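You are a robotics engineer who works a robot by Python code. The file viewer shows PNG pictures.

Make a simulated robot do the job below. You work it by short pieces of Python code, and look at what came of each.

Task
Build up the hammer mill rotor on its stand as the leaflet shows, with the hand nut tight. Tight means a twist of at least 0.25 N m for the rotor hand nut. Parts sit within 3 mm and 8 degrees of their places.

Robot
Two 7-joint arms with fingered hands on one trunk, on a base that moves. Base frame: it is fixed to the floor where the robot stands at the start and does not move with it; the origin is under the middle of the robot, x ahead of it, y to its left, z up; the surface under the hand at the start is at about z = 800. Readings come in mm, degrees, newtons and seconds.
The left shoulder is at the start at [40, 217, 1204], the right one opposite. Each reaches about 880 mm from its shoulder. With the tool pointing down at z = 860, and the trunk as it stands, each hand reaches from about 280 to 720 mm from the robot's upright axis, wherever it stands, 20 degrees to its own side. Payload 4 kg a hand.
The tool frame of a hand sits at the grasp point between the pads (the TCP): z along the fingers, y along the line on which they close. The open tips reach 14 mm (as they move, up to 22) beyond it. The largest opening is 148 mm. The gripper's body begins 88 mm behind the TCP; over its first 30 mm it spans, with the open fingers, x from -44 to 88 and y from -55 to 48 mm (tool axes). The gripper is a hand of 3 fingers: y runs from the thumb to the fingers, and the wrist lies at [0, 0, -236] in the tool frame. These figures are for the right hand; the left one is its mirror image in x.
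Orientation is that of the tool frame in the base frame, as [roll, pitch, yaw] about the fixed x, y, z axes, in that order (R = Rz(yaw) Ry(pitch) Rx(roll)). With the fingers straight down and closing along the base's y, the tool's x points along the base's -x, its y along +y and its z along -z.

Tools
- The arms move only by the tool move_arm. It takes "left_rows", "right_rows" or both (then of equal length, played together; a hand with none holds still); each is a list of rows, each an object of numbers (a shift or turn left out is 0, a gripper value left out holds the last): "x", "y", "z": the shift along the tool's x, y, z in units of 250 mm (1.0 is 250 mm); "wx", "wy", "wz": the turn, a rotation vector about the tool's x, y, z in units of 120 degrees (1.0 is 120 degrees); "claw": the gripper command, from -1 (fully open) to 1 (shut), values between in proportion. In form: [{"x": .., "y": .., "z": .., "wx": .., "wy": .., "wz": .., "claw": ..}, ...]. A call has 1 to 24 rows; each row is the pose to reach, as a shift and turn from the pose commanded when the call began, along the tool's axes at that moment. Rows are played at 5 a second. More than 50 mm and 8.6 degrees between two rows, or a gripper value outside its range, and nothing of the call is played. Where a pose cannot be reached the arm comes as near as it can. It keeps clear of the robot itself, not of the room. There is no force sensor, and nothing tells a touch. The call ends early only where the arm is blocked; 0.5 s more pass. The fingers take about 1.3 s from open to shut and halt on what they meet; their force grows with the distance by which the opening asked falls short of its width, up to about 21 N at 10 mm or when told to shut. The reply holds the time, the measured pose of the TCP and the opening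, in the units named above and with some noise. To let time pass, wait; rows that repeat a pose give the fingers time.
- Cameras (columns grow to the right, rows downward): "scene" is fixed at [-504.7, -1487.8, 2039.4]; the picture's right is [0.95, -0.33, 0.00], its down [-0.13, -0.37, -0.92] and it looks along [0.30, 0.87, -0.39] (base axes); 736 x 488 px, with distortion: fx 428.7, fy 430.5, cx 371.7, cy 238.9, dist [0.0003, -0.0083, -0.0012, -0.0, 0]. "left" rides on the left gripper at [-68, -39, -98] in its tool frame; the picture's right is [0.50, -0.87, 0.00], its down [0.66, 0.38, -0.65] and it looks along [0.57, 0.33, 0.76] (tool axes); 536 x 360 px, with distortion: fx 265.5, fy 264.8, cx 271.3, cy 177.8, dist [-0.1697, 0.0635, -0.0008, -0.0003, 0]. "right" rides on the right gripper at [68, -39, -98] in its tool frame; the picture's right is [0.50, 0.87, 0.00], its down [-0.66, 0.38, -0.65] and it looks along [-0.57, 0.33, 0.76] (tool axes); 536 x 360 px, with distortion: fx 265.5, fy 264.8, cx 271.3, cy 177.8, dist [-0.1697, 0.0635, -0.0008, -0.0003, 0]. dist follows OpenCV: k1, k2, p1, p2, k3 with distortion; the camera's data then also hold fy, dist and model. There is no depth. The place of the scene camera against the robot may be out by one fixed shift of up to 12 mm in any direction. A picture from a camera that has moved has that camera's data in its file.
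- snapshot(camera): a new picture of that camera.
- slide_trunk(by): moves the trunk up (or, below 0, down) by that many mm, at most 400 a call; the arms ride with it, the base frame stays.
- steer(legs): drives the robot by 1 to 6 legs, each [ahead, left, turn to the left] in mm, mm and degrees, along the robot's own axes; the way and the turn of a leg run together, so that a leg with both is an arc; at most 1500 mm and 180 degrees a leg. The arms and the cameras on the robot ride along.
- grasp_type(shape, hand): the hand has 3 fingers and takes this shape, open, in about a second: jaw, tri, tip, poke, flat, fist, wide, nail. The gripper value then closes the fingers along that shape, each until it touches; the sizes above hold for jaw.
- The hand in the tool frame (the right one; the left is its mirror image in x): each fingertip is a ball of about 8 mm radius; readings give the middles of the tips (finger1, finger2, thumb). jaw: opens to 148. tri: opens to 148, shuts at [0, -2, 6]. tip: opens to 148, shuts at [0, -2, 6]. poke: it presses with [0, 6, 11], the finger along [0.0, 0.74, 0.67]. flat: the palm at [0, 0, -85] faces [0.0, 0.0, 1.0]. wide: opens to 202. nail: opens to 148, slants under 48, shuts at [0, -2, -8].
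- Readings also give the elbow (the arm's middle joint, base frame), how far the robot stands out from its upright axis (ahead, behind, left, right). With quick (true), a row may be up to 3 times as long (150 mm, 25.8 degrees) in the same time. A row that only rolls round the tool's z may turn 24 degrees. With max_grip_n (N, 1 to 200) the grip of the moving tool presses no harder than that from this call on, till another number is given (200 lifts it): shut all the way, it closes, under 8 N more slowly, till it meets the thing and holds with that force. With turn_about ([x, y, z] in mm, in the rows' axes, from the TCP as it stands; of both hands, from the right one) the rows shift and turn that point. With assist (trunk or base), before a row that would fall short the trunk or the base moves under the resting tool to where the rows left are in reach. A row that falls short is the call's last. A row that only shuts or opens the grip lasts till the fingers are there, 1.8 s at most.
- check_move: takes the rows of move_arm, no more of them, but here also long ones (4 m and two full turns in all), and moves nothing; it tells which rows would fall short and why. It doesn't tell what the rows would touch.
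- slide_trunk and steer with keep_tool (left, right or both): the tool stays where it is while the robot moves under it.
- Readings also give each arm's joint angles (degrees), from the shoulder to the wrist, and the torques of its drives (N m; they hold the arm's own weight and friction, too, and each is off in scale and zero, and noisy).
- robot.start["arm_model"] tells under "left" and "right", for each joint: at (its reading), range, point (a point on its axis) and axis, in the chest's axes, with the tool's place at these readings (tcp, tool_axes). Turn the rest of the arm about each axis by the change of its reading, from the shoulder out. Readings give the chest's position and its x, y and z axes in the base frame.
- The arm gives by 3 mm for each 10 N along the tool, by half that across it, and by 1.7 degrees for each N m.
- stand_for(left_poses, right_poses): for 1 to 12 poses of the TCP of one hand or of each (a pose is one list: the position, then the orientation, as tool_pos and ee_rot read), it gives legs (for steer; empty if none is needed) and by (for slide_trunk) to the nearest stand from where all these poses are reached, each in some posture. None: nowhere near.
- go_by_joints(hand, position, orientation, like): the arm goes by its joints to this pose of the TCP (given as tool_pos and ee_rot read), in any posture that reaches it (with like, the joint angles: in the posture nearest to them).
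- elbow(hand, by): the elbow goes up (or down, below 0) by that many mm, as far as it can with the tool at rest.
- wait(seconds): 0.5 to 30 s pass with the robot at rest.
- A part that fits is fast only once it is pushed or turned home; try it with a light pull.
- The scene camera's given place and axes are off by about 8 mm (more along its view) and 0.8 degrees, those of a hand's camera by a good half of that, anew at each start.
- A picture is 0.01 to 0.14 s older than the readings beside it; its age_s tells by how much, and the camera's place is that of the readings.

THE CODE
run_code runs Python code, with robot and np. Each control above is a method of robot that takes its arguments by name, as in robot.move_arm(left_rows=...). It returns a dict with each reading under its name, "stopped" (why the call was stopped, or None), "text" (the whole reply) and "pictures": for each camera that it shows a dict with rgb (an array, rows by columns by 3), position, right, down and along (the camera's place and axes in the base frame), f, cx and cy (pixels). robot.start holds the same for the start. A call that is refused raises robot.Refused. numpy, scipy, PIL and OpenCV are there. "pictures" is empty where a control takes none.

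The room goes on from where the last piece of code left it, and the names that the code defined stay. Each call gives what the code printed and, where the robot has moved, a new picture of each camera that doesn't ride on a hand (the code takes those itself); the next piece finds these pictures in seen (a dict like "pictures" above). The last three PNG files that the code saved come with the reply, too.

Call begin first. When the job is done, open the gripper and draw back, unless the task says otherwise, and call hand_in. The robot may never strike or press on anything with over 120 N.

Request:
begin()

```text
The code runs in /workdir/runs/start0.
time_s: 0.0
left_tool_pos: [449.8, 49.5, 1136.3]
left_ee_rot: [-180.0, -0.1, -180.0]
left_opening: 148.0
left_shape: jaw
left_fingertips: [[-70.8, 41.8, 6.5], [70.2, 40.8, 5.8], [-0.5, -82.2, 5.9]]
left_joint angles: [113.4, 20.5, -90.7, 98.7, -105.7, 115.3, -49.4]
left_joint torques: [15.87, 0.19, 6.05, -0.52, 0.09, 0.1, -0.02]
left_elbow: [366.7, 319.5, 1344.9]
right_tool_pos: [356.3, -279.3, 1116.3]
right_ee_rot: [179.9, 0.0, 179.9]
right_opening: 147.5
right_shape: jaw
right_fingertips: [[71.1, 41.4, 6.6], [-71.5, 40.2, 6.0], [0.0, -82.1, 6.4]]
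right_joint angles: [101.5, 59.4, -71.5, 126.6, -121.0, 139.3, 108.5]
right_joint torques: [10.17, -3.24, 7.31, -2.3, -0.06, 0.08, -0.07]
right_elbow: [241.9, -515.0, 1254.6]
trunk travel left (down, up): [-375.0, 131.0]
robot x, y, heading: [-1.7, 2.7, 0.0]
stands out: [545.0, 276.0, 373.0, 588.0]
chest position: [5.0, -0.9, 1203.7]
chest axes: [[1.0, 0.0, -0.0042], [0.0, 1.0, 0.0012], [0.0042, -0.0012, 1.0]]
at 0 s; pictures: scene
```

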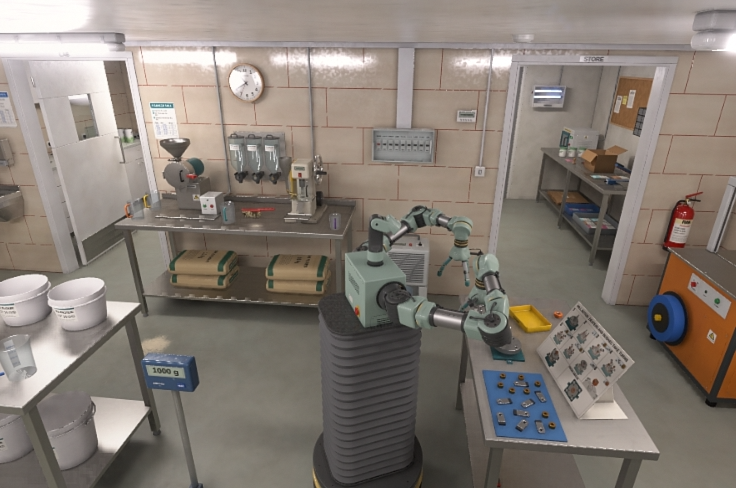

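```python
from PIL import Image
import cv2, json
print(robot.start.keys())
print(robot.start['arm_model'])
def save(p,name,scale=2):
    im=Image.fromarray(p['rgb'])
    if scale!=1: im=im.resize((int(im.width*scale),int(im.height*scale)),Image.LANCZOS)
    im.save(name)
L=robot.snapshot(camera='left'); R=robot.snapshot(camera='right')
print(L.keys()); print(L['text'])
print({k:v for k,v in L['pictures']['left'].items() if k!='rgb'})
save(L['pictures']['left'],'l.png'); save(R['pictures']['right'],'r.png')
s=robot.start['pictures']['scene']
Image.fromarray(s['rgb']).crop((440,260,680,480)).resize((1200,1100),Image.LANCZOS).save('s.png')
```

```text
dict_keys(['stopped', 'text', 'time_s', 'left_tool_pos', 'left_ee_rot', 'left_opening', 'left_shape', 'left_fingertips', 'left_joint angles', 'left_joint torques', 'left_elbow', 'right_tool_pos', 'right_ee_rot', 'right_opening', 'right_shape', 'right_fingertips', 'right_joint angles', 'right_joint torques', 'right_elbow', 'trunk travel left (down, up)', 'robot x, y, heading', 'stands out', 'chest position', 'chest axes', 'pictures', 'arm_model'])
{'left': {'at': [113.37, 20.55, -90.66, 98.7, -105.65, 115.28, -49.4], 'range': [[-66.0, 170.0], [-23.0, 147.0], [-147.0, 147.0], [2.0, 144.0], [-164.0, 164.0], [-164.0, 164.0], [-172.0, 172.0]], 'point': [[34.9, 147.8, 0.8], [34.9, 217.9, 0.7], [128.9, 256.5, 41.8], [358.1, 318.1, 141.5], [402.2, 237.3, 159.7], [438.6, 52.5, 173.5], [439.0, 52.4, 118.5]], 'axis': [[0.0, -1.0, 0.0012], [-0.4006, 0.0011, 0.9163], [-0.858, -0.3514, -0.3747], [0.3969, 0.0097, -0.9178], [-0.1926, 0.9786, -0.0729], [0.5593, 0.6587, 0.5034], [-0.0075, 0.0015, 1.0]], 'slides': [False, False, False, False, False, False, False], 'tcp': [440.3, 52.1, -62.2], 'tool_axes': [[-1.0, -0.0007, -0.0075], [-0.0007, 1.0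, -0.0015], [0.0075, -0.0015, -1.0]]}, 'right': {'at': [101.51, 59.43, -71.53, 126.65, -121.0, 139.28, 108.48], 'range': [[-66.0, 170.0], [-23.0, 147.0], [-147.0, 147.0], [2.0, 144.0], [-164.0, 164.0], [-164.0, 164.0], [-172.0, 172.0]], 'point': [[34.9, -145.0, 1.1], [34.9, -215.2, 1.2], [89.5, -309.5, 12.7], [238.9, -515.1, 53.7], [290.1, -447.0, 93.2], [345.4, -276.8, 153.5], [345.7, -276.8, 98.5]], 'axis': [[0.0, -1.0, 0.0012], [0.2036, -0.0011, -0.9791], [0.498, -0.8609, 0.1046], [-0.4602, -0.1601, 0.8733], [0.2925, 0.9013, 0.3194], [-0.2707, 0.8209, -0.5028], [0.007, -0.0009, -1.0]], 'slides': [False, False, False, False, False, False, False], 'tcp': [347.0, -277.0, -82.2], 'tool_axes': [[-1.0, 0.0004, -0.007], [0.0004, 1.0, -0.0009], [0.007, -0.0009, -1.0]]}}
dict_keys(['stopped', 'text', 'taken', 'pictures'])
taken
{'position': array([ 516.7,   11.4, 1235.5]), 'right': array([-0.4999, -0.8661, -0.0009]), 'down': array([-0.6546,  0.3771,  0.6552]), 'along': array([-0.5671,  0.3281, -0.7555]), 'f': 265.5, 'cx': 271.3, 'cy': 177.8, 'fy': 264.8, 'dist': array([-0.1697,  0.0635, -0.0008, -0.0003,  0.    ]), 'model': 'radial', 'age_s': 0.088}
at 0 s; pictures: l.png, r.png, s.png
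```

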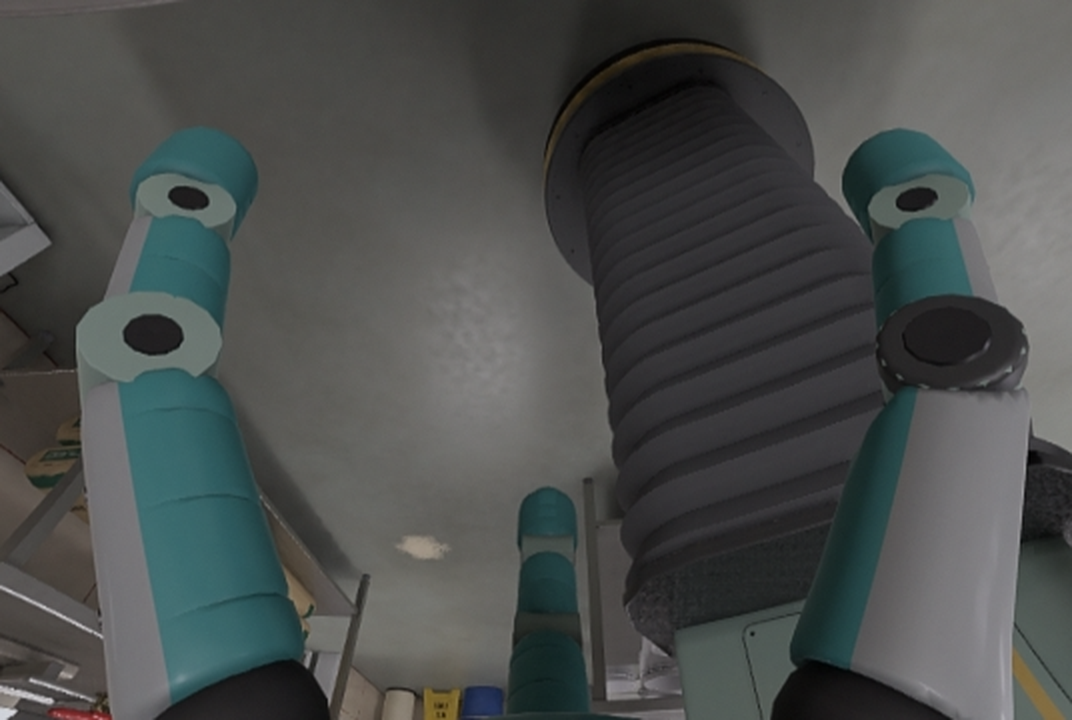

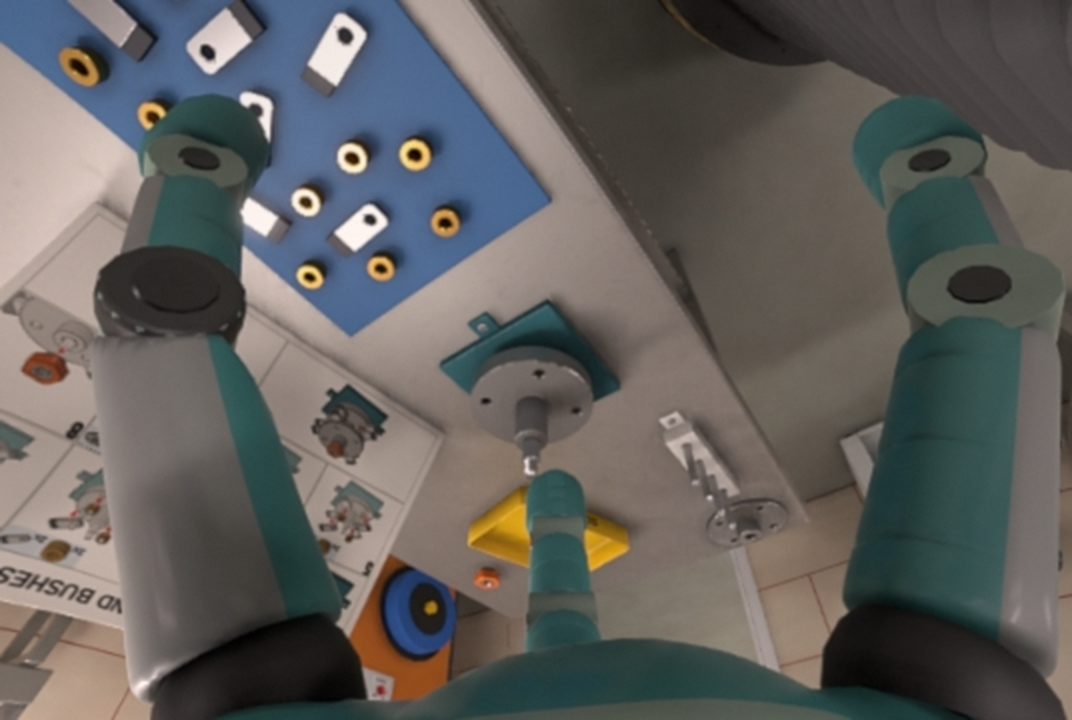

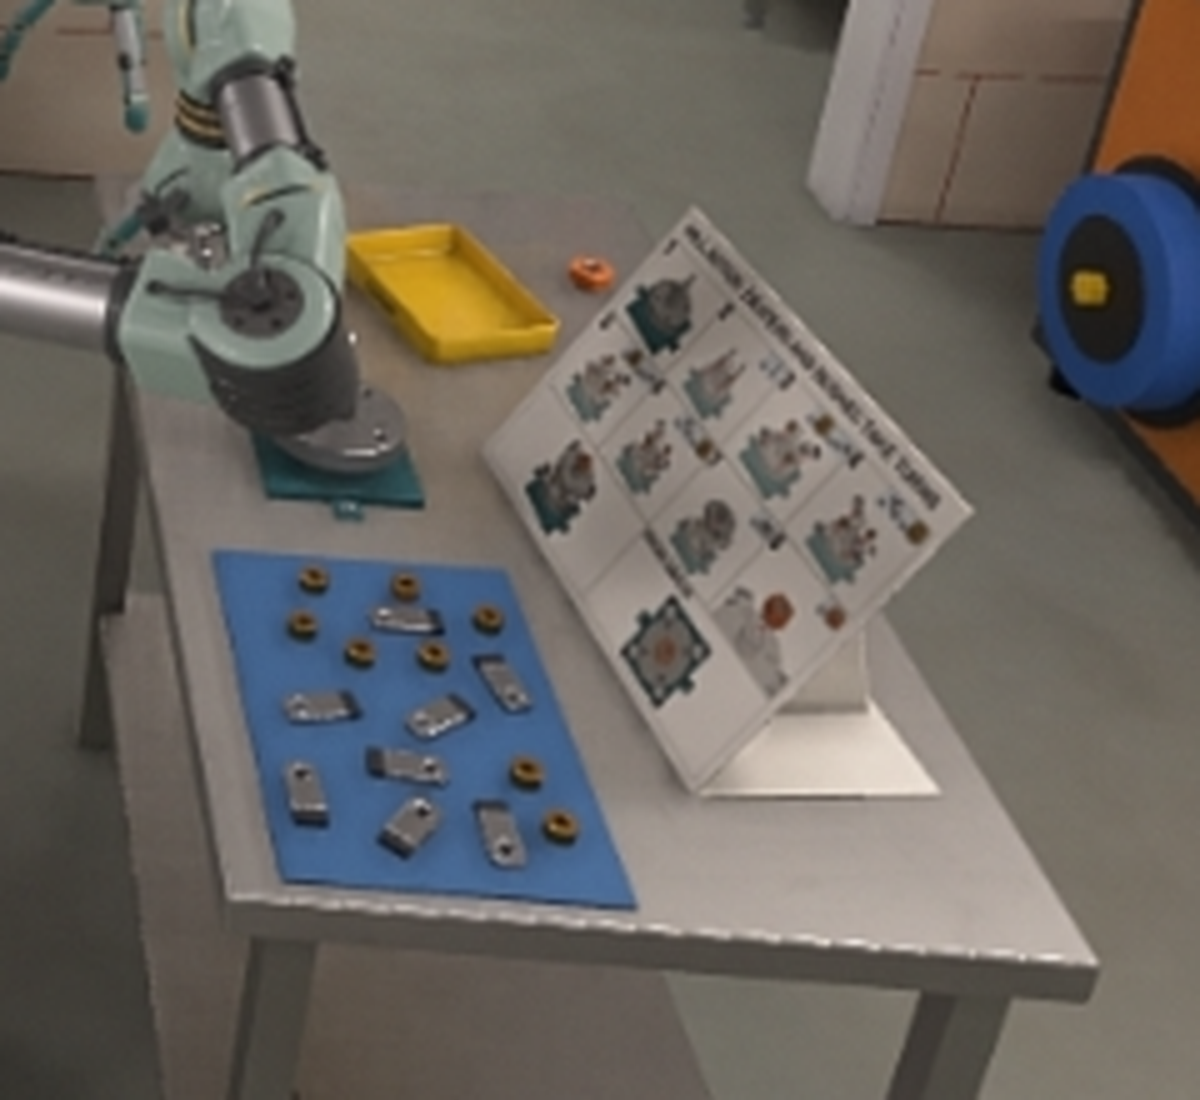

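```python
from scipy.spatial.transform import Rotation as Rot
np.set_printoptions(precision=1,suppress=True,linewidth=160)
def K(p): return np.array([[p['f'],0,p['cx']],[0,p.get('fy',p['f']),p['cy']],[0,0,1.]])
def Rc(p): return np.array([p['right'],p['down'],p['along']]).T
def ray(p,uv):
    uv=np.array(uv,float).reshape(-1,1,2)
    n=cv2.undistortPointsIter(uv,K(p),np.array(p['dist'],float),None,None,(cv2.TERM_CRITERIA_COUNT|cv2.TERM_CRITERIA_EPS,50,1e-9)).reshape(-1,2)
    d=np.c_[n,np.ones(len(n))]@Rc(p).T
    return d/np.linalg.norm(d,axis=1,keepdims=True)
def unp(p,uv,z):
    d=ray(p,uv); o=np.array(p['position'],float)
    r=o+d*((z-o[2])/d[:,2])[:,None]
    return r[0] if np.ndim(uv)==1 else r
def proj(p,X):
    X2=np.array(X,float).reshape(-1,3)
    c=(X2-np.array(p['position']))@Rc(p)
    uv,_=cv2.projectPoints(c,np.zeros(3),np.zeros(3),K(p),np.array(p['dist'],float))
    uv=uv.reshape(-1,2)
    return uv[0] if np.ndim(X)==1 else uv
def tri(obs):
    A=np.zeros((3,3));b=np.zeros(3)
    for p,uv in obs:
        d=ray(p,uv)[0];M=np.eye(3)-np.outer(d,d);A+=M;b+=M@np.array(p['position'])
    X=np.linalg.solve(A,b)
    return X,[np.round(proj(p,X)-np.array(uv),1) for p,uv in obs]
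S=robot.start['pictures']['scene']
def sc(u,v): return (440+(u+.5)/5-.5,260+(v+.5)/5-.5)
for n,uv in dict(tnear=(230,897),tfar=(1097,967),t3=(95,175),t4=(630,200),mat1=(215,550),mat2=(505,568),mat3=(637,907),mat4=(283,880),stand1=(268,497),stand2=(424,503),leaf1=(487,460),leaf2=(697,793),nut=(590,280),tray=(440,360)).items():
    print(n,unp(S,sc(*uv),800))
P=R['pictures']['right']
for n,uv in dict(mat1=(551,200),mat2=(352,336),st1=(442,366),st2=(550,300),st3=(620,385),nut=(487,580),pins=(700,470),disc=(745,522),leaf1=(443,435),leaf2=(100,205),tc=(808,522)).items():
    print(n,unp(P,np.array(uv)/2,800))
```

```text
tnear [ 244.9 -554.6  800. ]
tfar [ 772.8 -802.6  800. ]
t3 [661.8 369.5 800. ]
t4 [1199.7  124.3  800. ]
mat1 [ 437.9 -231.4  800. ]
mat2 [ 660.2 -333.1  800. ]
mat3 [ 511.4 -656.8  800. ]
mat4 [ 289.  -554.1  800. ]
stand1 [ 522.2 -185.2  800. ]
stand2 [ 649.2 -238.1  800. ]
leaf1 [ 742.9 -206.   800. ]
leaf2 [ 629.2 -587.3  800. ]
nut [1043.4    7.1  800. ]
tray [802.8 -60.7 800. ]
mat1 [ 445.6 -217.6  800. ]
mat2 [ 671.7 -319.8  800. ]
st1 [ 663.2 -222.8  800. ]
st2 [ 533.7 -166.7  800. ]
st3 [592.4 -43.6 800. ]
nut [1085.7   33.9  800. ]
pins [666.6 139.4 800. ]
disc [732.8 291.4 800. ]
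leaf1 [ 766.2 -178.4  800. ]
leaf2 [ 641.3 -574.1  800. ]
tc [687.9 386.3 800. ]
at 0 s; pictures: none, as the robot has not moved
```

```python
last={}
def upd(r):
    for k,v in r.items():
        if k not in('pictures',): last[k]=v
    return r
upd(robot.start)
def rpy2R(e): return Rot.from_euler('xyz',e,degrees=True).as_matrix()
def R2rpy(Rm): return Rot.from_matrix(Rm).as_euler('xyz',degrees=True)
def meas(h): return np.array(last[h+'_tool_pos'],float),rpy2R(last[h+'_ee_rot'])
cmd={}
def sync(h=None):
    for hh in ([h] if h else ['left','right']): cmd[hh]=meas(hh)
sync()
def status(h):
    print(h,'pos',np.array(last[h+'_tool_pos']),'rot',np.array(last[h+'_ee_rot']),'open',last[h+'_opening'],'stopped',last['stopped'],'t',last['time_s'],'q',np.array(last[h+'_joint angles']))
def Rdown(yaw):
    # tool z down, tool y at heading 90+yaw
    return Rot.from_euler('z',yaw,degrees=True).as_matrix()@np.diag([-1.,1,-1])
def mkrows(h,poses,claws=None,base=None):
    p0,R0=base if base else cmd[h]
    rows=[]
    for i,(p,Rm) in enumerate(poses):
        d=R0.T@(p-p0)/250; w=Rot.from_matrix(R0.T@Rm).as_rotvec(degrees=True)/120
        r=dict(x=float(d[0]),y=float(d[1]),z=float(d[2]),wx=float(w[0]),wy=float(w[1]),wz=float(w[2]))
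        if claws is not None and claws[i] is not None: r['claw']=float(claws[i])
        rows.append(r)
    return rows
def interp(p0,R0,p1,R1,step=40,astep=8):
    w=Rot.from_matrix(R0.T@R1).as_rotvec()
    n=max(1,int(np.ceil(max(np.linalg.norm(p1-p0)/step,np.degrees(np.linalg.norm(w))/astep))))
    return [(p0+(p1-p0)*k/n,R0@Rot.from_rotvec(w*k/n).as_matrix()) for k in range(1,n+1)]
def play(h,poses,claws=None,**kw):
    i=0
    while i<len(poses):
        ch=poses[i:i+20]
        r=upd(robot.move_arm(**{h+'_rows':mkrows(h,ch,None if claws is None else claws[i:i+20])},**kw))
        if r['stopped']:
            print('STOPPED',r['stopped']); print(r['text'][:600]); sync(h); return False
        cmd[h]=(ch[-1][0].copy(),ch[-1][1].copy()); i+=20
    return True
def move(h,p=None,Rm=None,step=40,astep=8,claw=None,**kw):
    p0,R0=cmd[h]
    p=p0 if p is None else np.array(p,float); Rm=R0 if Rm is None else Rm
    ps=interp(p0,R0,p,Rm,step,astep)
    return play(h,ps,None if claw is None else [claw]*len(ps),**kw)
def check(h,poses):
    r=robot.check_move(**{h+'_rows':mkrows(h,poses)}); return r['text']
def snap(h,name=None,scale=2,rot=False):
    p=robot.snapshot(camera=h)['pictures'][h]
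    if name:
        im=Image.fromarray(p['rgb']); im=im.resize((int(im.width*scale),int(im.height*scale)),Image.LANCZOS)
        if rot: im=im.rotate(180)
        im.save(name)
    return p
r=upd(robot.steer(legs=[[0,0,-24.3]])); print(r['text']); sync()
snap('right','r.png')
```

```text
time_s: 1.8
left_tool_pos: [431.4, -139.9, 1136.8]
left_ee_rot: [179.9, -0.1, 155.7]
left_opening: 148.0
left_shape: jaw
left_fingertips: [[-70.8, 41.8, 6.5], [70.2, 40.8, 5.8], [-0.5, -82.2, 5.9]]
left_joint angles: [113.4, 20.7, -90.7, 98.7, -105.6, 115.3, -49.5]
left_joint torques: [15.83, -0.43, 6.19, -0.48, 0.04, 0.09, 0.05]
left_elbow: [461.9, 137.9, 1345.3]
right_tool_pos: [209.9, -401.5, 1117.5]
right_ee_rot: [179.9, -0.1, 155.6]
right_opening: 147.5
right_shape: jaw
right_fingertips: [[71.1, 41.4, 6.6], [-71.5, 40.2, 6.0], [0.0, -82.1, 6.4]]
right_joint angles: [101.5, 59.3, -71.5, 126.5, -121.0, 139.3, 108.5]
right_joint torques: [10.56, -2.29, 7.11, -1.85, -0.05, 0.08, -0.1]
right_elbow: [12.3, -568.5, 1255.2]
trunk travel left (down, up): [-375.0, 131.0]
robot x, y, heading: [-2.1, 0.9, -24.4]
stands out: [545.0, 276.0, 374.0, 587.0]
chest position: [4.1, -3.2, 1203.5]
chest axes: [[0.9108, -0.4129, -0.0044], [0.4129, 0.9108, 0.0005], [0.0038, -0.0023, 1.0]]
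at 2 s; pictures: scene, r.png
```

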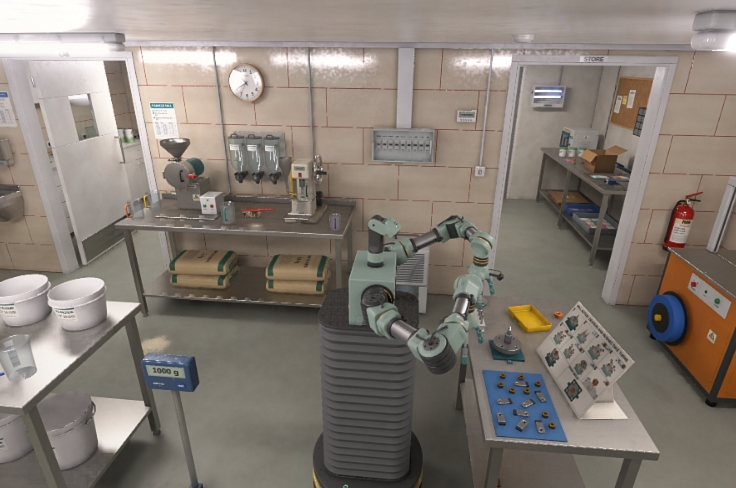

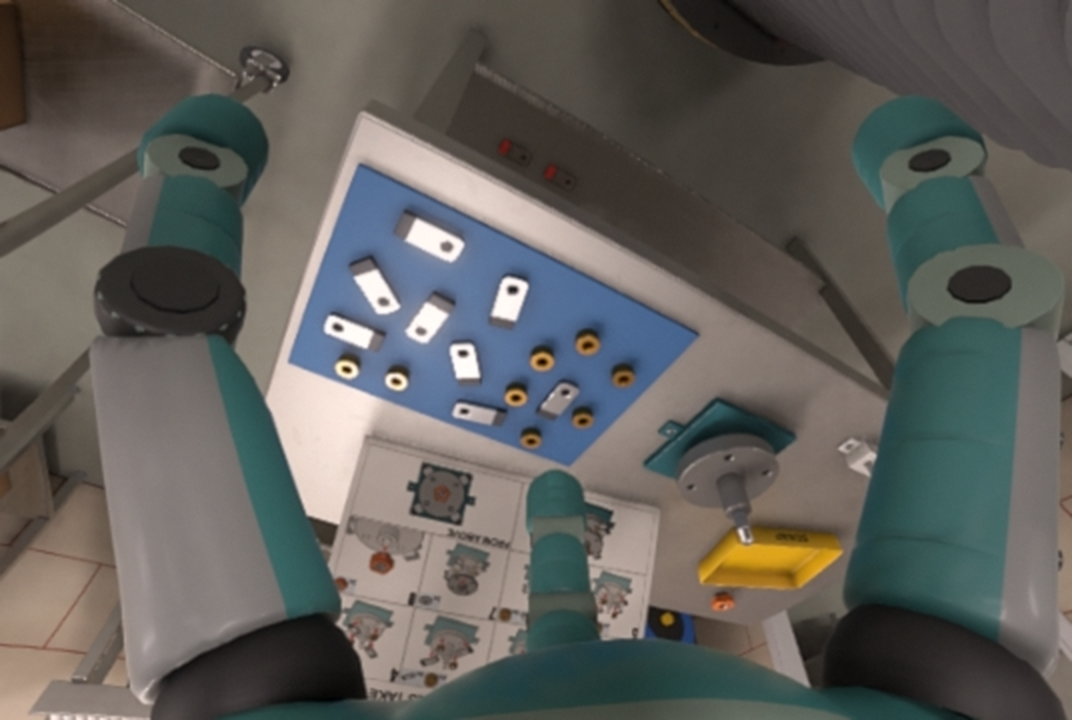

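```python
TH=-24.4
RT=Rot.from_euler('z',TH,degrees=True).as_matrix()
def B(u,v=None,z=None):
    x=np.array([u,v,z],float) if v is not None else np.array(u,float)
    return x@RT.T
def T(p): return np.array(p,float)@RT
P2=snap('right')
b1,_=tri([(S,sc(487,460)),(P,(443/2,435/2)),(P2,(660/2,507/2))]);print(T(b1),_)
b2,_=tri([(S,sc(697,793)),(P,(100/2,205/2)),(P2,(367/2,437/2))]);print(T(b2),_)
for uv,v in((sc(695,207),T(unp(S,sc(487,460),800))[1]),(sc(972,511),T(unp(S,sc(697,793),800))[1])):
    o=T(S['position']);d=T(ray(S,uv)[0]); print(o+d*(v-o[1])/d[1])
for n,uv in dict(mat1=(698,334),mat2=(570,465),mat3=(288,360),mat4=(358,164),tc=(362,112),te=(885,400),nut=(723,603)).items():
    print(n,T(unp(P2,np.array(uv)/2,800)))
# camera in tool frame
camT={}
for h in('left','right'):
    p=snap(h); tp,Rt=meas(h)
    camT[h]=(Rt.T@(p['position']-tp),Rt.T@Rc(p)); print(h,camT[h][0],np.round(camT[h][1],3).tolist())
```

```text
[780.3 164.2 779.5] [array([ 0.9, -2.1]), array([ 1.3, -2.7]), array([-1.2, -1.2])]
[ 825.9 -259.1  790.7] [array([ 0.9, -1.1]), array([ 1.6, -1.2]), array([-0.6, -1. ])]
[ 896.6  119.3 1075.3]
[ 951.5 -274.9 1069.8]
mat1 [493.6 -15.  800. ]
mat2 [738.8 -15.6 800. ]
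mat3 [ 738.4 -372.7  800. ]
mat4 [ 492.7 -370.1  800. ]
tc [ 451.1 -381.1  800. ]
te [453.6 257.1 800. ]
nut [969.1 475.3 800. ]
left [-67.2 -38.4 -97.5] [[0.499, 0.655, 0.567], [-0.866, 0.377, 0.327], [0.0, -0.654, 0.756]]
right [ 69.8 -38.5 -97.8] [[0.499, -0.657, -0.566], [0.867, 0.377, 0.327], [-0.002, -0.653, 0.757]]
at 2 s; pictures: none, as the robot has not moved
```

```python
camT={'right':(np.array([68.,-39,-98]),np.array([[.5,.866,0],[-.656,.378,-.654],[-.566,.327,.757]]).T),
      'left':(np.array([-68.,-39,-98]),np.array([[.5,-.866,0],[.656,.378,-.654],[.566,.327,.757]]).T)}
def campose(h,cp,look,downhint):
    a=np.array(look,float)-cp;a/=np.linalg.norm(a)
    d=np.array(downhint,float);d=d-a*(d@a);d/=np.linalg.norm(d)
    r=np.cross(d,a)
    Rm=Rot.from_matrix(np.array([r,d,a]).T@camT[h][1].T).as_matrix()
    return cp-Rm@camT[h][0],Rm
lc=np.array([865,-65,935.]); ln=np.array([-.91,-.11,.41])
p,Rm=campose('right',B(lc+ln*320),B(lc),[0,0,1])
print(T(p),R2rpy(Rm))
print(check('right',[(p,Rm)]))
print(T(cmd['left'][0]),T(cmd['right'][0]))
```

```text
[ 685.6  -86.9 1010.7] [166.8  21.6 130. ]
every row is in reach
right fingertips at the last pose, as now bent (base frame): [[576.0, -283.0, 989.0], [661.0, -384.0, 1041.0], [533.0, -418.0, 989.0]]
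[ 450.7   50.8 1136.8] [ 357.  -278.9 1117.5]
at 2 s; pictures: scene
```

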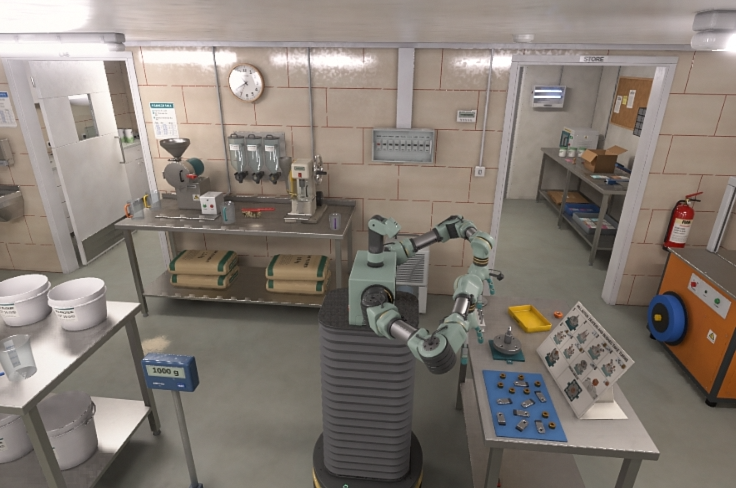

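```python
move('left',B(400,330,1137)); status('left')
move('right',p,Rm); status('right')
Pl=snap('right','r.png',3,True)
```

```text
left pos [ 500.   135.5 1135.1] rot [-180.    -0.1  155.7] open 148.0 stopped None t 4.1 q [ 125.7   61.9 -103.6  113.5 -111.1  124.3  -81.8]
right pos [ 589.9 -359.2 1010.8] rot [166.9  21.4 129.9] open 147.5 stopped None t 7.0 q [  83.9   17.7  -75.    73.1 -148.7  100.2  135.4]
at 7 s; pictures: scene, r.png
```

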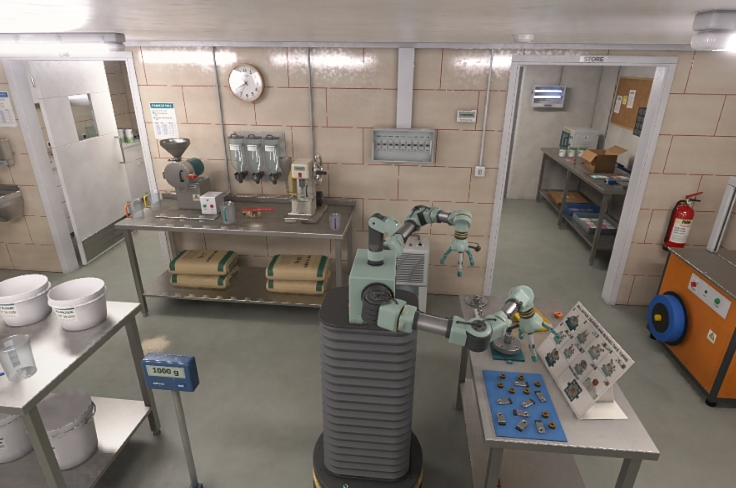

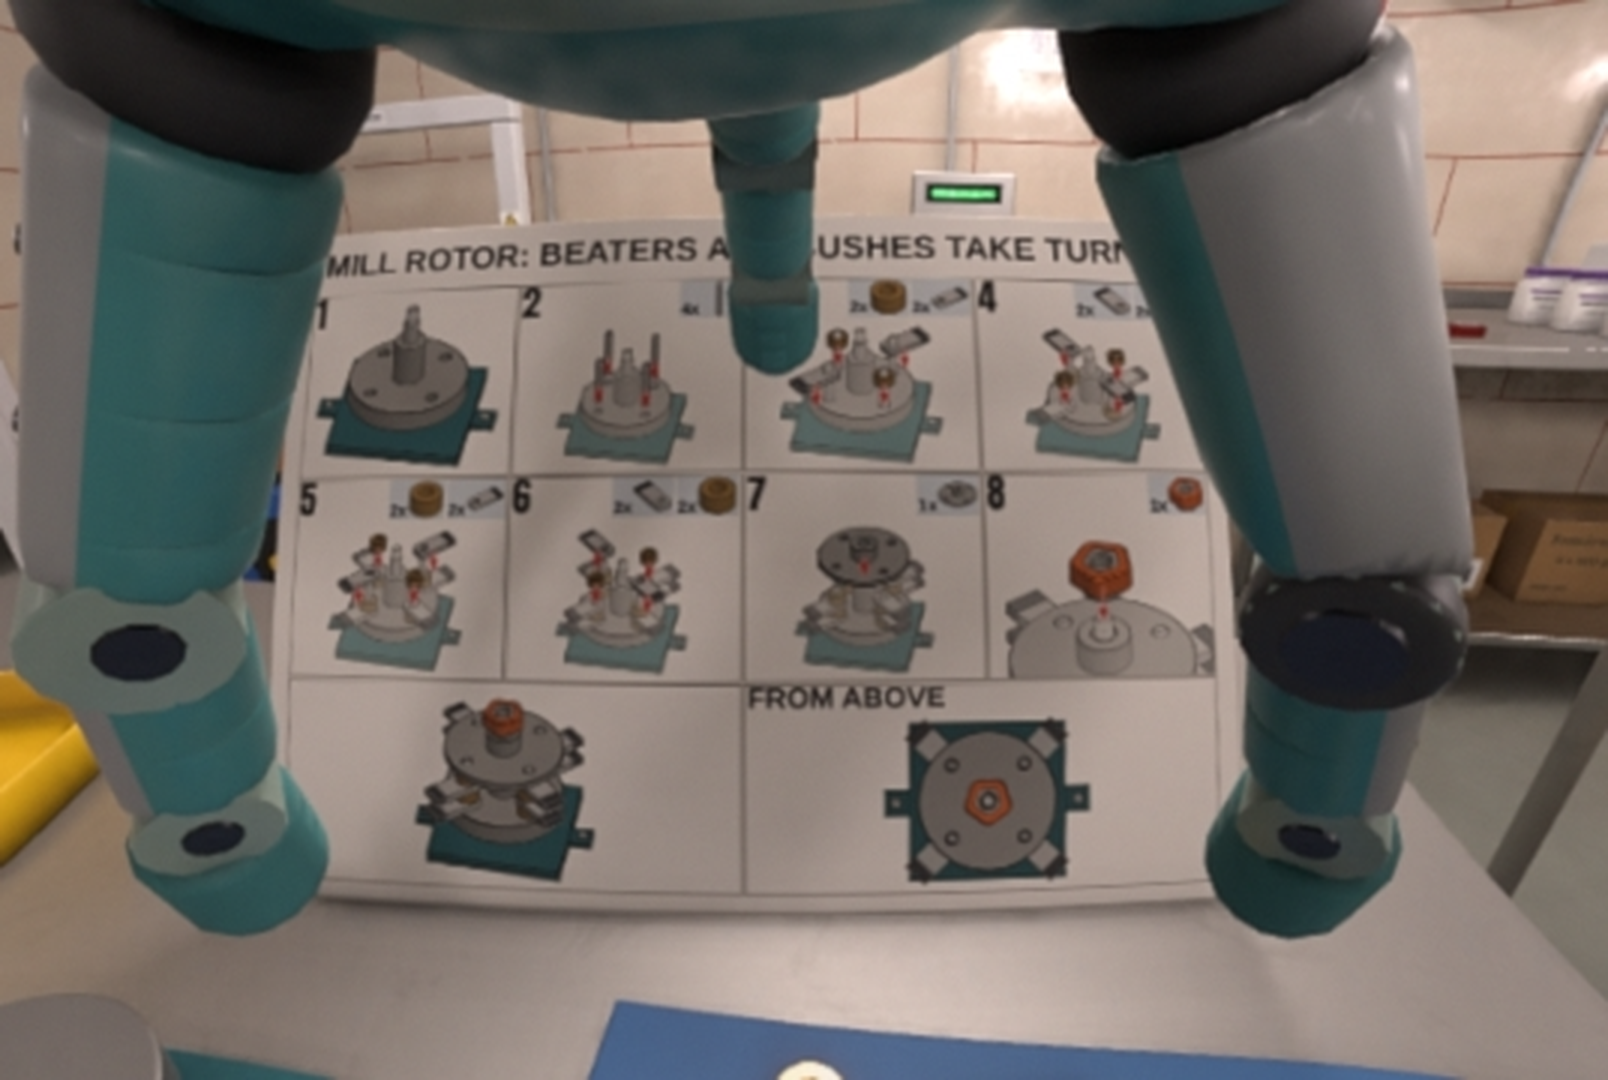

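```python
# refine leaflet plane
def u3(x,y): return ((1608-1-x+.5)/3-.5,(1080-1-y+.5)/3-.5)
for nm,a,b in (('topview nut',u3(988,800),(442/2,495/2)),('nut8',u3(1101,565),(381/2,562/2))):
    X,e=tri([(Pl,a),(P2,b)]);print(nm,T(X),e)
move('right',cmd['right'][0]+B(-100,0,0))
r=upd(robot.steer(legs=[[100,0,0]])); sync(); print(r['text'])
```

```text
topview nut [ 831.5 -147.3  836.2] [array([ 0., -0.]), array([-0.,  0.])]
nut8 [ 887.4 -192.7  918.8] [array([-0. , -1.7]), array([-0.2,  0.9])]
time_s: 11.0
left_tool_pos: [591.7, 94.3, 1135.9]
left_ee_rot: [-180.0, 0.0, 155.6]
left_opening: 148.0
left_shape: jaw
left_fingertips: [[-70.8, 41.8, 6.5], [70.2, 40.8, 5.8], [-0.5, -82.2, 5.9]]
left_joint angles: [124.7, 62.5, -103.6, 114.6, -111.3, 123.2, -80.8]
left_joint torques: [10.45, -6.7, 5.73, -0.37, 0.06, 0.02, -0.08]
left_elbow: [494.7, 352.7, 1320.0]
right_tool_pos: [586.3, -360.9, 1012.2]
right_ee_rot: [166.9, 21.5, 129.8]
right_opening: 147.5
right_shape: jaw
right_fingertips: [[71.1, 41.4, 6.6], [-71.5, 40.2, 6.0], [0.0, -82.1, 6.4]]
right_joint angles: [84.9, 27.0, -79.8, 102.3, -150.6, 107.7, 152.0]
right_joint torques: [16.39, -0.84, 9.35, -0.08, -0.31, -0.29, -0.1]
right_elbow: [287.5, -521.6, 1193.5]
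trunk travel left (down, up): [-384.0, 122.0]
robot x, y, heading: [89.6, -41.7, -24.2]
stands out: [671.0, 276.0, 600.0, 420.0]
chest position: [94.5, -42.9, 1213.1]
chest axes: [[0.9104, -0.4137, -0.0035], [0.4137, 0.9104, -0.0011], [0.0036, -0.0005, 1.0]]
at 11 s; pictures: scene
```

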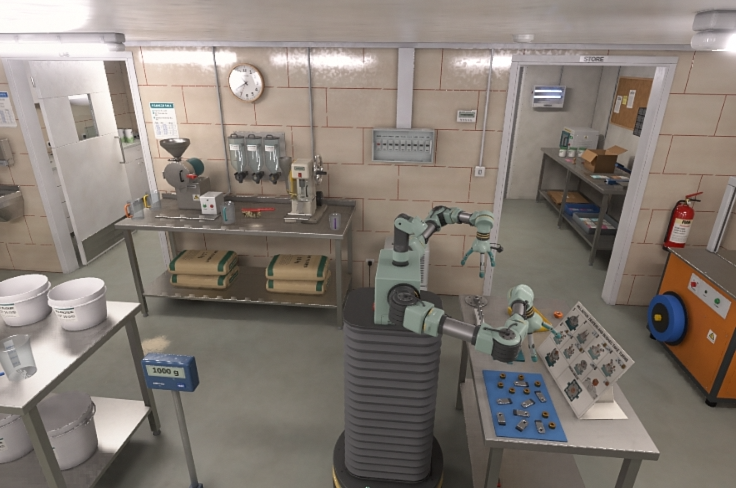

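```python
ln=np.array([-.85,-.1,.52]);ln/=np.linalg.norm(ln); l0=np.array([831.5,-147,836])
def onleaf(p,uv):
    o=T(p['position']);d=T(ray(p,uv)[0]);return o+d*((l0-o)@ln)/(d@ln)
pan={k:onleaf(Pl,u3(*v)) for k,v in {'12':(520,380),'34':(970,375),'56':(510,580),'78':(980,580),'F':(510,780),'A':(985,790)}.items()}
tipsR=np.array([[71,41,6],[-71,41,6],[0,-82,6.]])
lup=np.array([0,0,1.])-ln*ln[2];lup/=np.linalg.norm(lup)
views={}
for k,c in pan.items():
    cp=c+ln*185
    a=-ln*np.cos(np.radians(14))+lup*np.sin(np.radians(14))
    p,Rm=campose('right',B(cp),B(cp+a*100),[0,0,1])
    tp=T(p+tipsR@Rm.T)
    views[k]=(p,Rm)
    print(k,c,T(p),'clear',(tp-l0)@ln-8,tp[:,2], check('right',[(p,Rm)])[:100])
```

```text
12 [901.7  65.9 991.6] [ 862.2   61.  1045.9] clear [67.3 11.8 67.3] [1019.1 1084.2 1019.2] right hand would fall short: row 1 (row 1: the arm is stretched; short by 11.0 mm and 0.0 degrees; n
34 [ 925.9 -132.9  992.9] [ 886.4 -137.8 1047.2] clear [67.3 11.8 67.3] [1020.5 1085.5 1020.5] every row is in reach
right fingertips at the last pose, as now bent (base frame): [[743.0, -415.0, 
56 [855.5  60.1 915. ] [816.   55.2 969.3] clear [67.3 11.8 67.3] [ 942.5 1007.5  942.5] every row is in reach
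right fingertips at the last pose, as now bent (base frame): [[759.0, -211.0, 
78 [ 879.1 -139.6  915.2] [ 839.6 -144.5  969.5] clear [67.3 11.8 67.3] [ 942.8 1007.8  942.8] every row is in reach
right fingertips at the last pose, as now bent (base frame): [[698.0, -402.0, 
F [811.8  52.8 842.3] [772.4  47.9 896.6] clear [67.3 11.8 67.3] [869.8 934.8 869.8] every row is in reach
right fingertips at the last pose, as now bent (base frame): [[716.0, -199.0, 
A [ 833.7 -145.8  839.8] [ 794.2 -150.7  894.1] clear [67.3 11.8 67.3] [867.3 932.3 867.3] every row is in reach
right fingertips at the last pose, as now bent (base frame): [[654.0, -389.0,
at 11 s; pictures: scene
```

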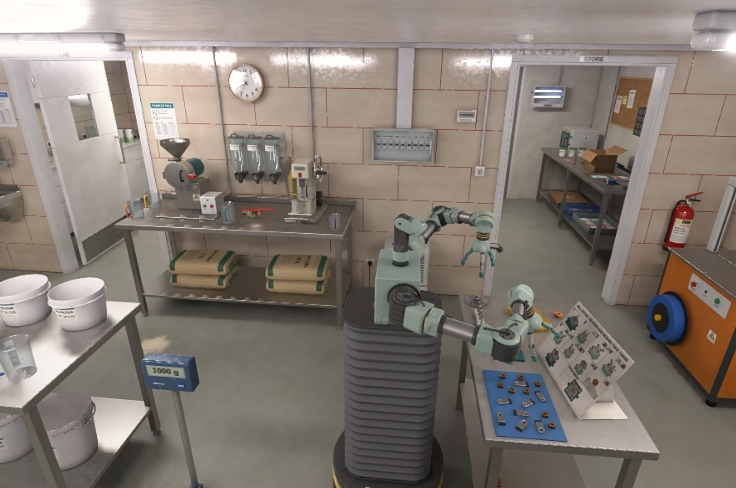

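```python
def leafview(c,dist=210,tilt=18):
    cp=c+ln*dist
    a=-ln*np.cos(np.radians(tilt))+lup*np.sin(np.radians(tilt))
    p,Rm=campose('right',B(cp),B(cp+a*100),[0,0,1])
    tp=T(p+tipsR@Rm.T); print('clear',(tp-l0)@ln-8)
    return p,Rm
def crop(p,box,name,scale=4,rot=False):
    im=Image.fromarray(p['rgb']).crop(box); im=im.resize((int(im.width*scale),int(im.height*scale)),Image.BICUBIC)
    if rot: im=im.rotate(180)
    im.save(name)
def avgsnap(h,n=4):
    ps=[snap(h) for _ in range(n)]
    p=dict(ps[-1]); p['rgb']=np.clip(np.mean([q['rgb'].astype(float) for q in ps],0)+.5,0,255).astype(np.uint8)
    p['position']=np.mean([q['position'] for q in ps],0)
    for k in('right','down','along'):
        v=np.mean([q[k] for q in ps],0);p[k]=v/np.linalg.norm(v)
    return p
move('right',*leafview(pan['34']));status('right')
V34=avgsnap('right'); crop(V34,(130,0,430,240),'a.png',5,True)
move('right',*leafview(pan['56']));status('right')
V56=avgsnap('right'); crop(V56,(130,0,430,240),'b.png',5,True)
```

```text
clear [91.6 43.9 91.7]
right pos [ 733.7 -483.5 1068.1] rot [160.2  30.5 127.1] open 147.5 stopped None t 12.7 q [  87.3   18.3  -72.3   59.4 -145.5   86.1  128.2]
clear [91.6 43.9 91.7]
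right pos [ 749.9 -284.3  991.1] rot [160.2  30.6 127. ] open 147.5 stopped None t 14.7 q [  82.2    2.   -81.3   65.7 -157.1   88.6  152.9]
at 15 s; pictures: scene, a.png, b.png
```

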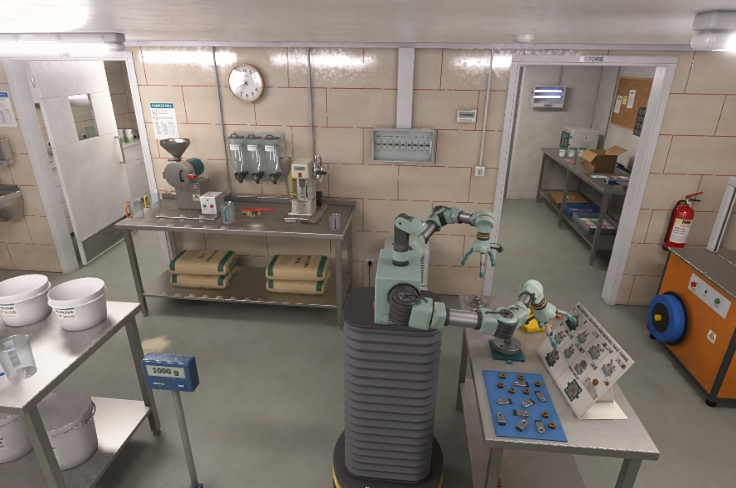

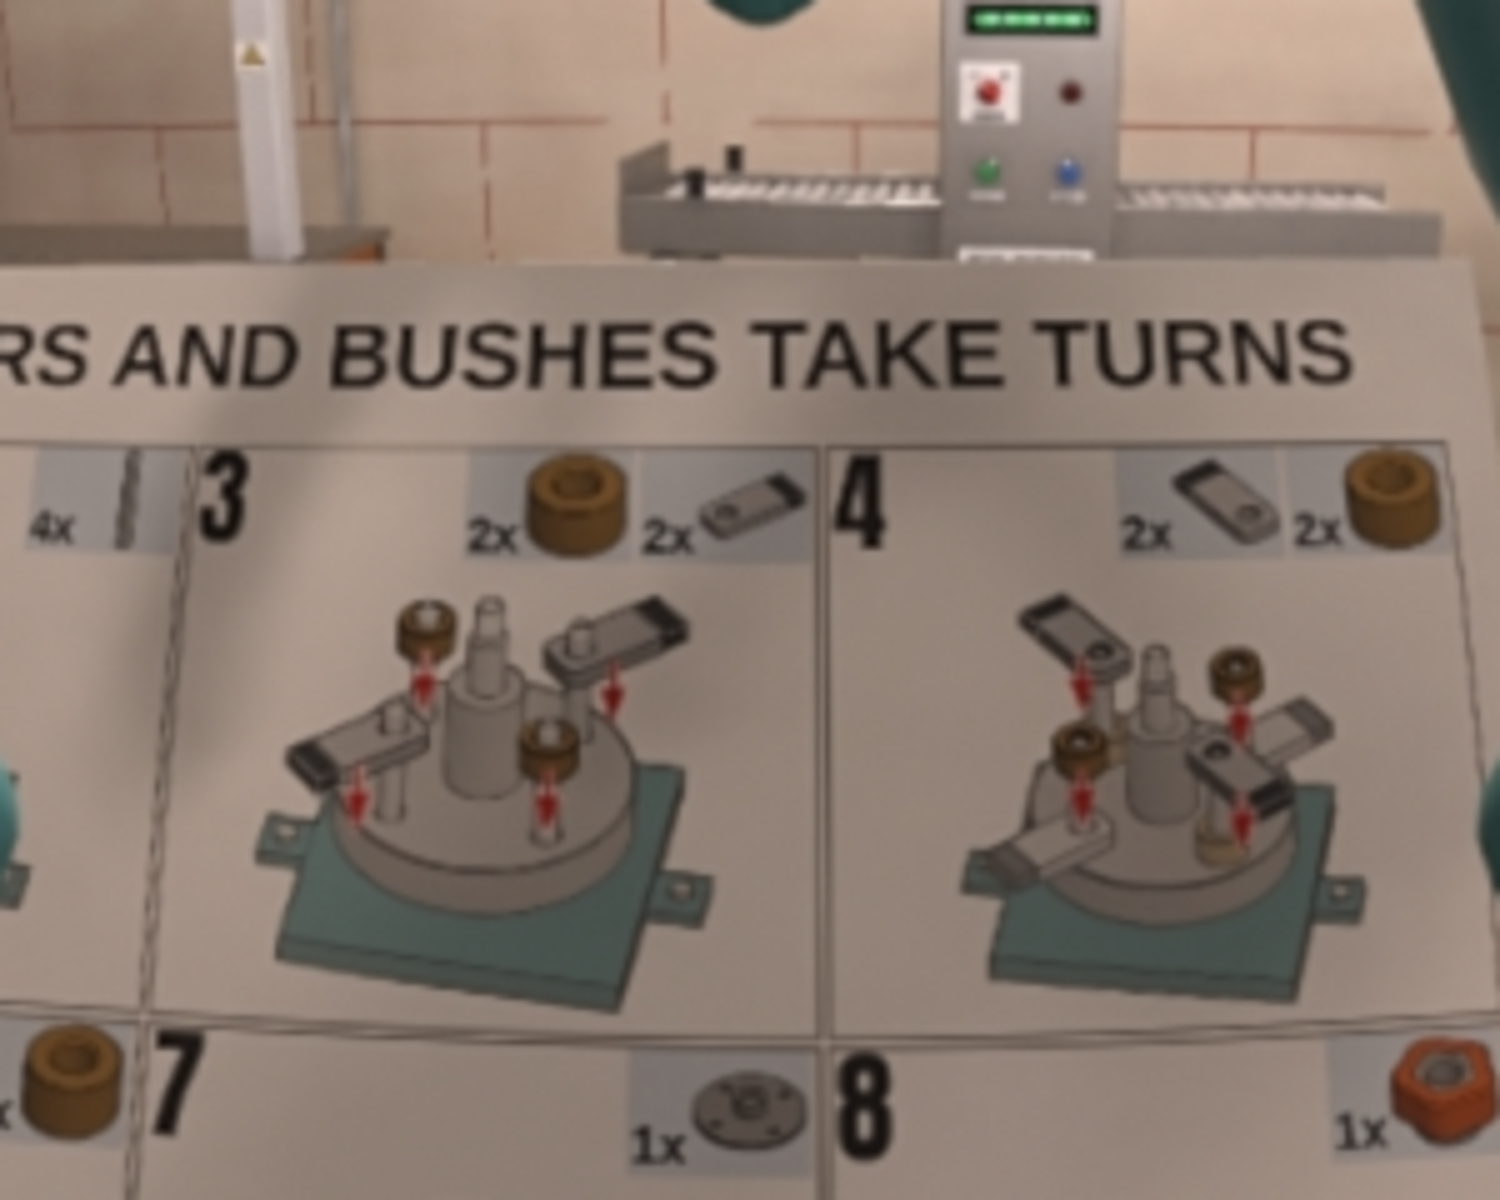

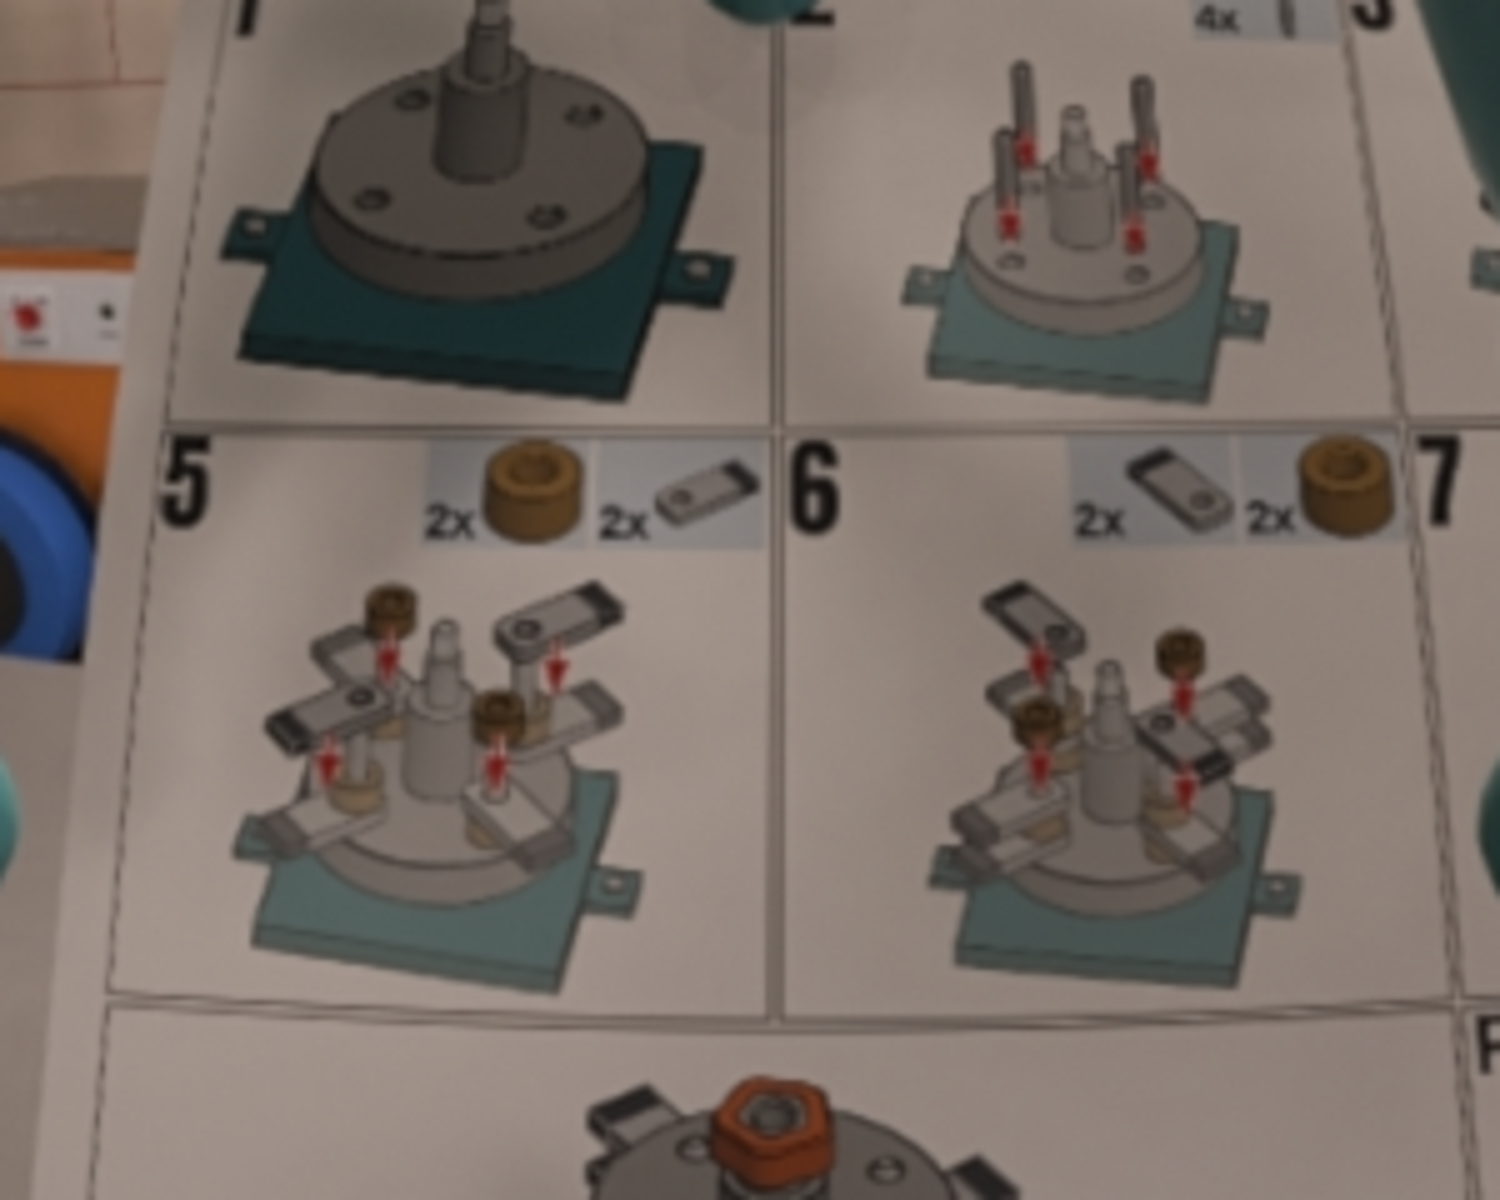

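```python
move('right',*leafview((pan['78']+pan['A'])/2,215));status('right')
V78=avgsnap('right'); crop(V78,(130,0,430,240),'a.png',5,True)
move('right',*leafview(pan['F']*.7+pan['A']*.3+lup*20,215));status('right')
VF=avgsnap('right'); crop(VF,(130,0,430,240),'b.png',5,True)
```

```text
clear [96.6 48.9 96.7]
right pos [ 663.6 -466.4  957.8] rot [160.2  30.6 127.1] open 147.5 stopped None t 16.7 q [  77.1   29.9  -79.9   84.4 -151.9   80.6  148.1]
clear [96.6 48.9 96.7]
right pos [ 692.6 -329.5  938.9] rot [160.2  30.6 127. ] open 147.5 stopped None t 18.0 q [  76.2   14.1  -83.2   82.8 -162.2   89.   158.6]
at 18 s; pictures: scene, a.png, b.png
```

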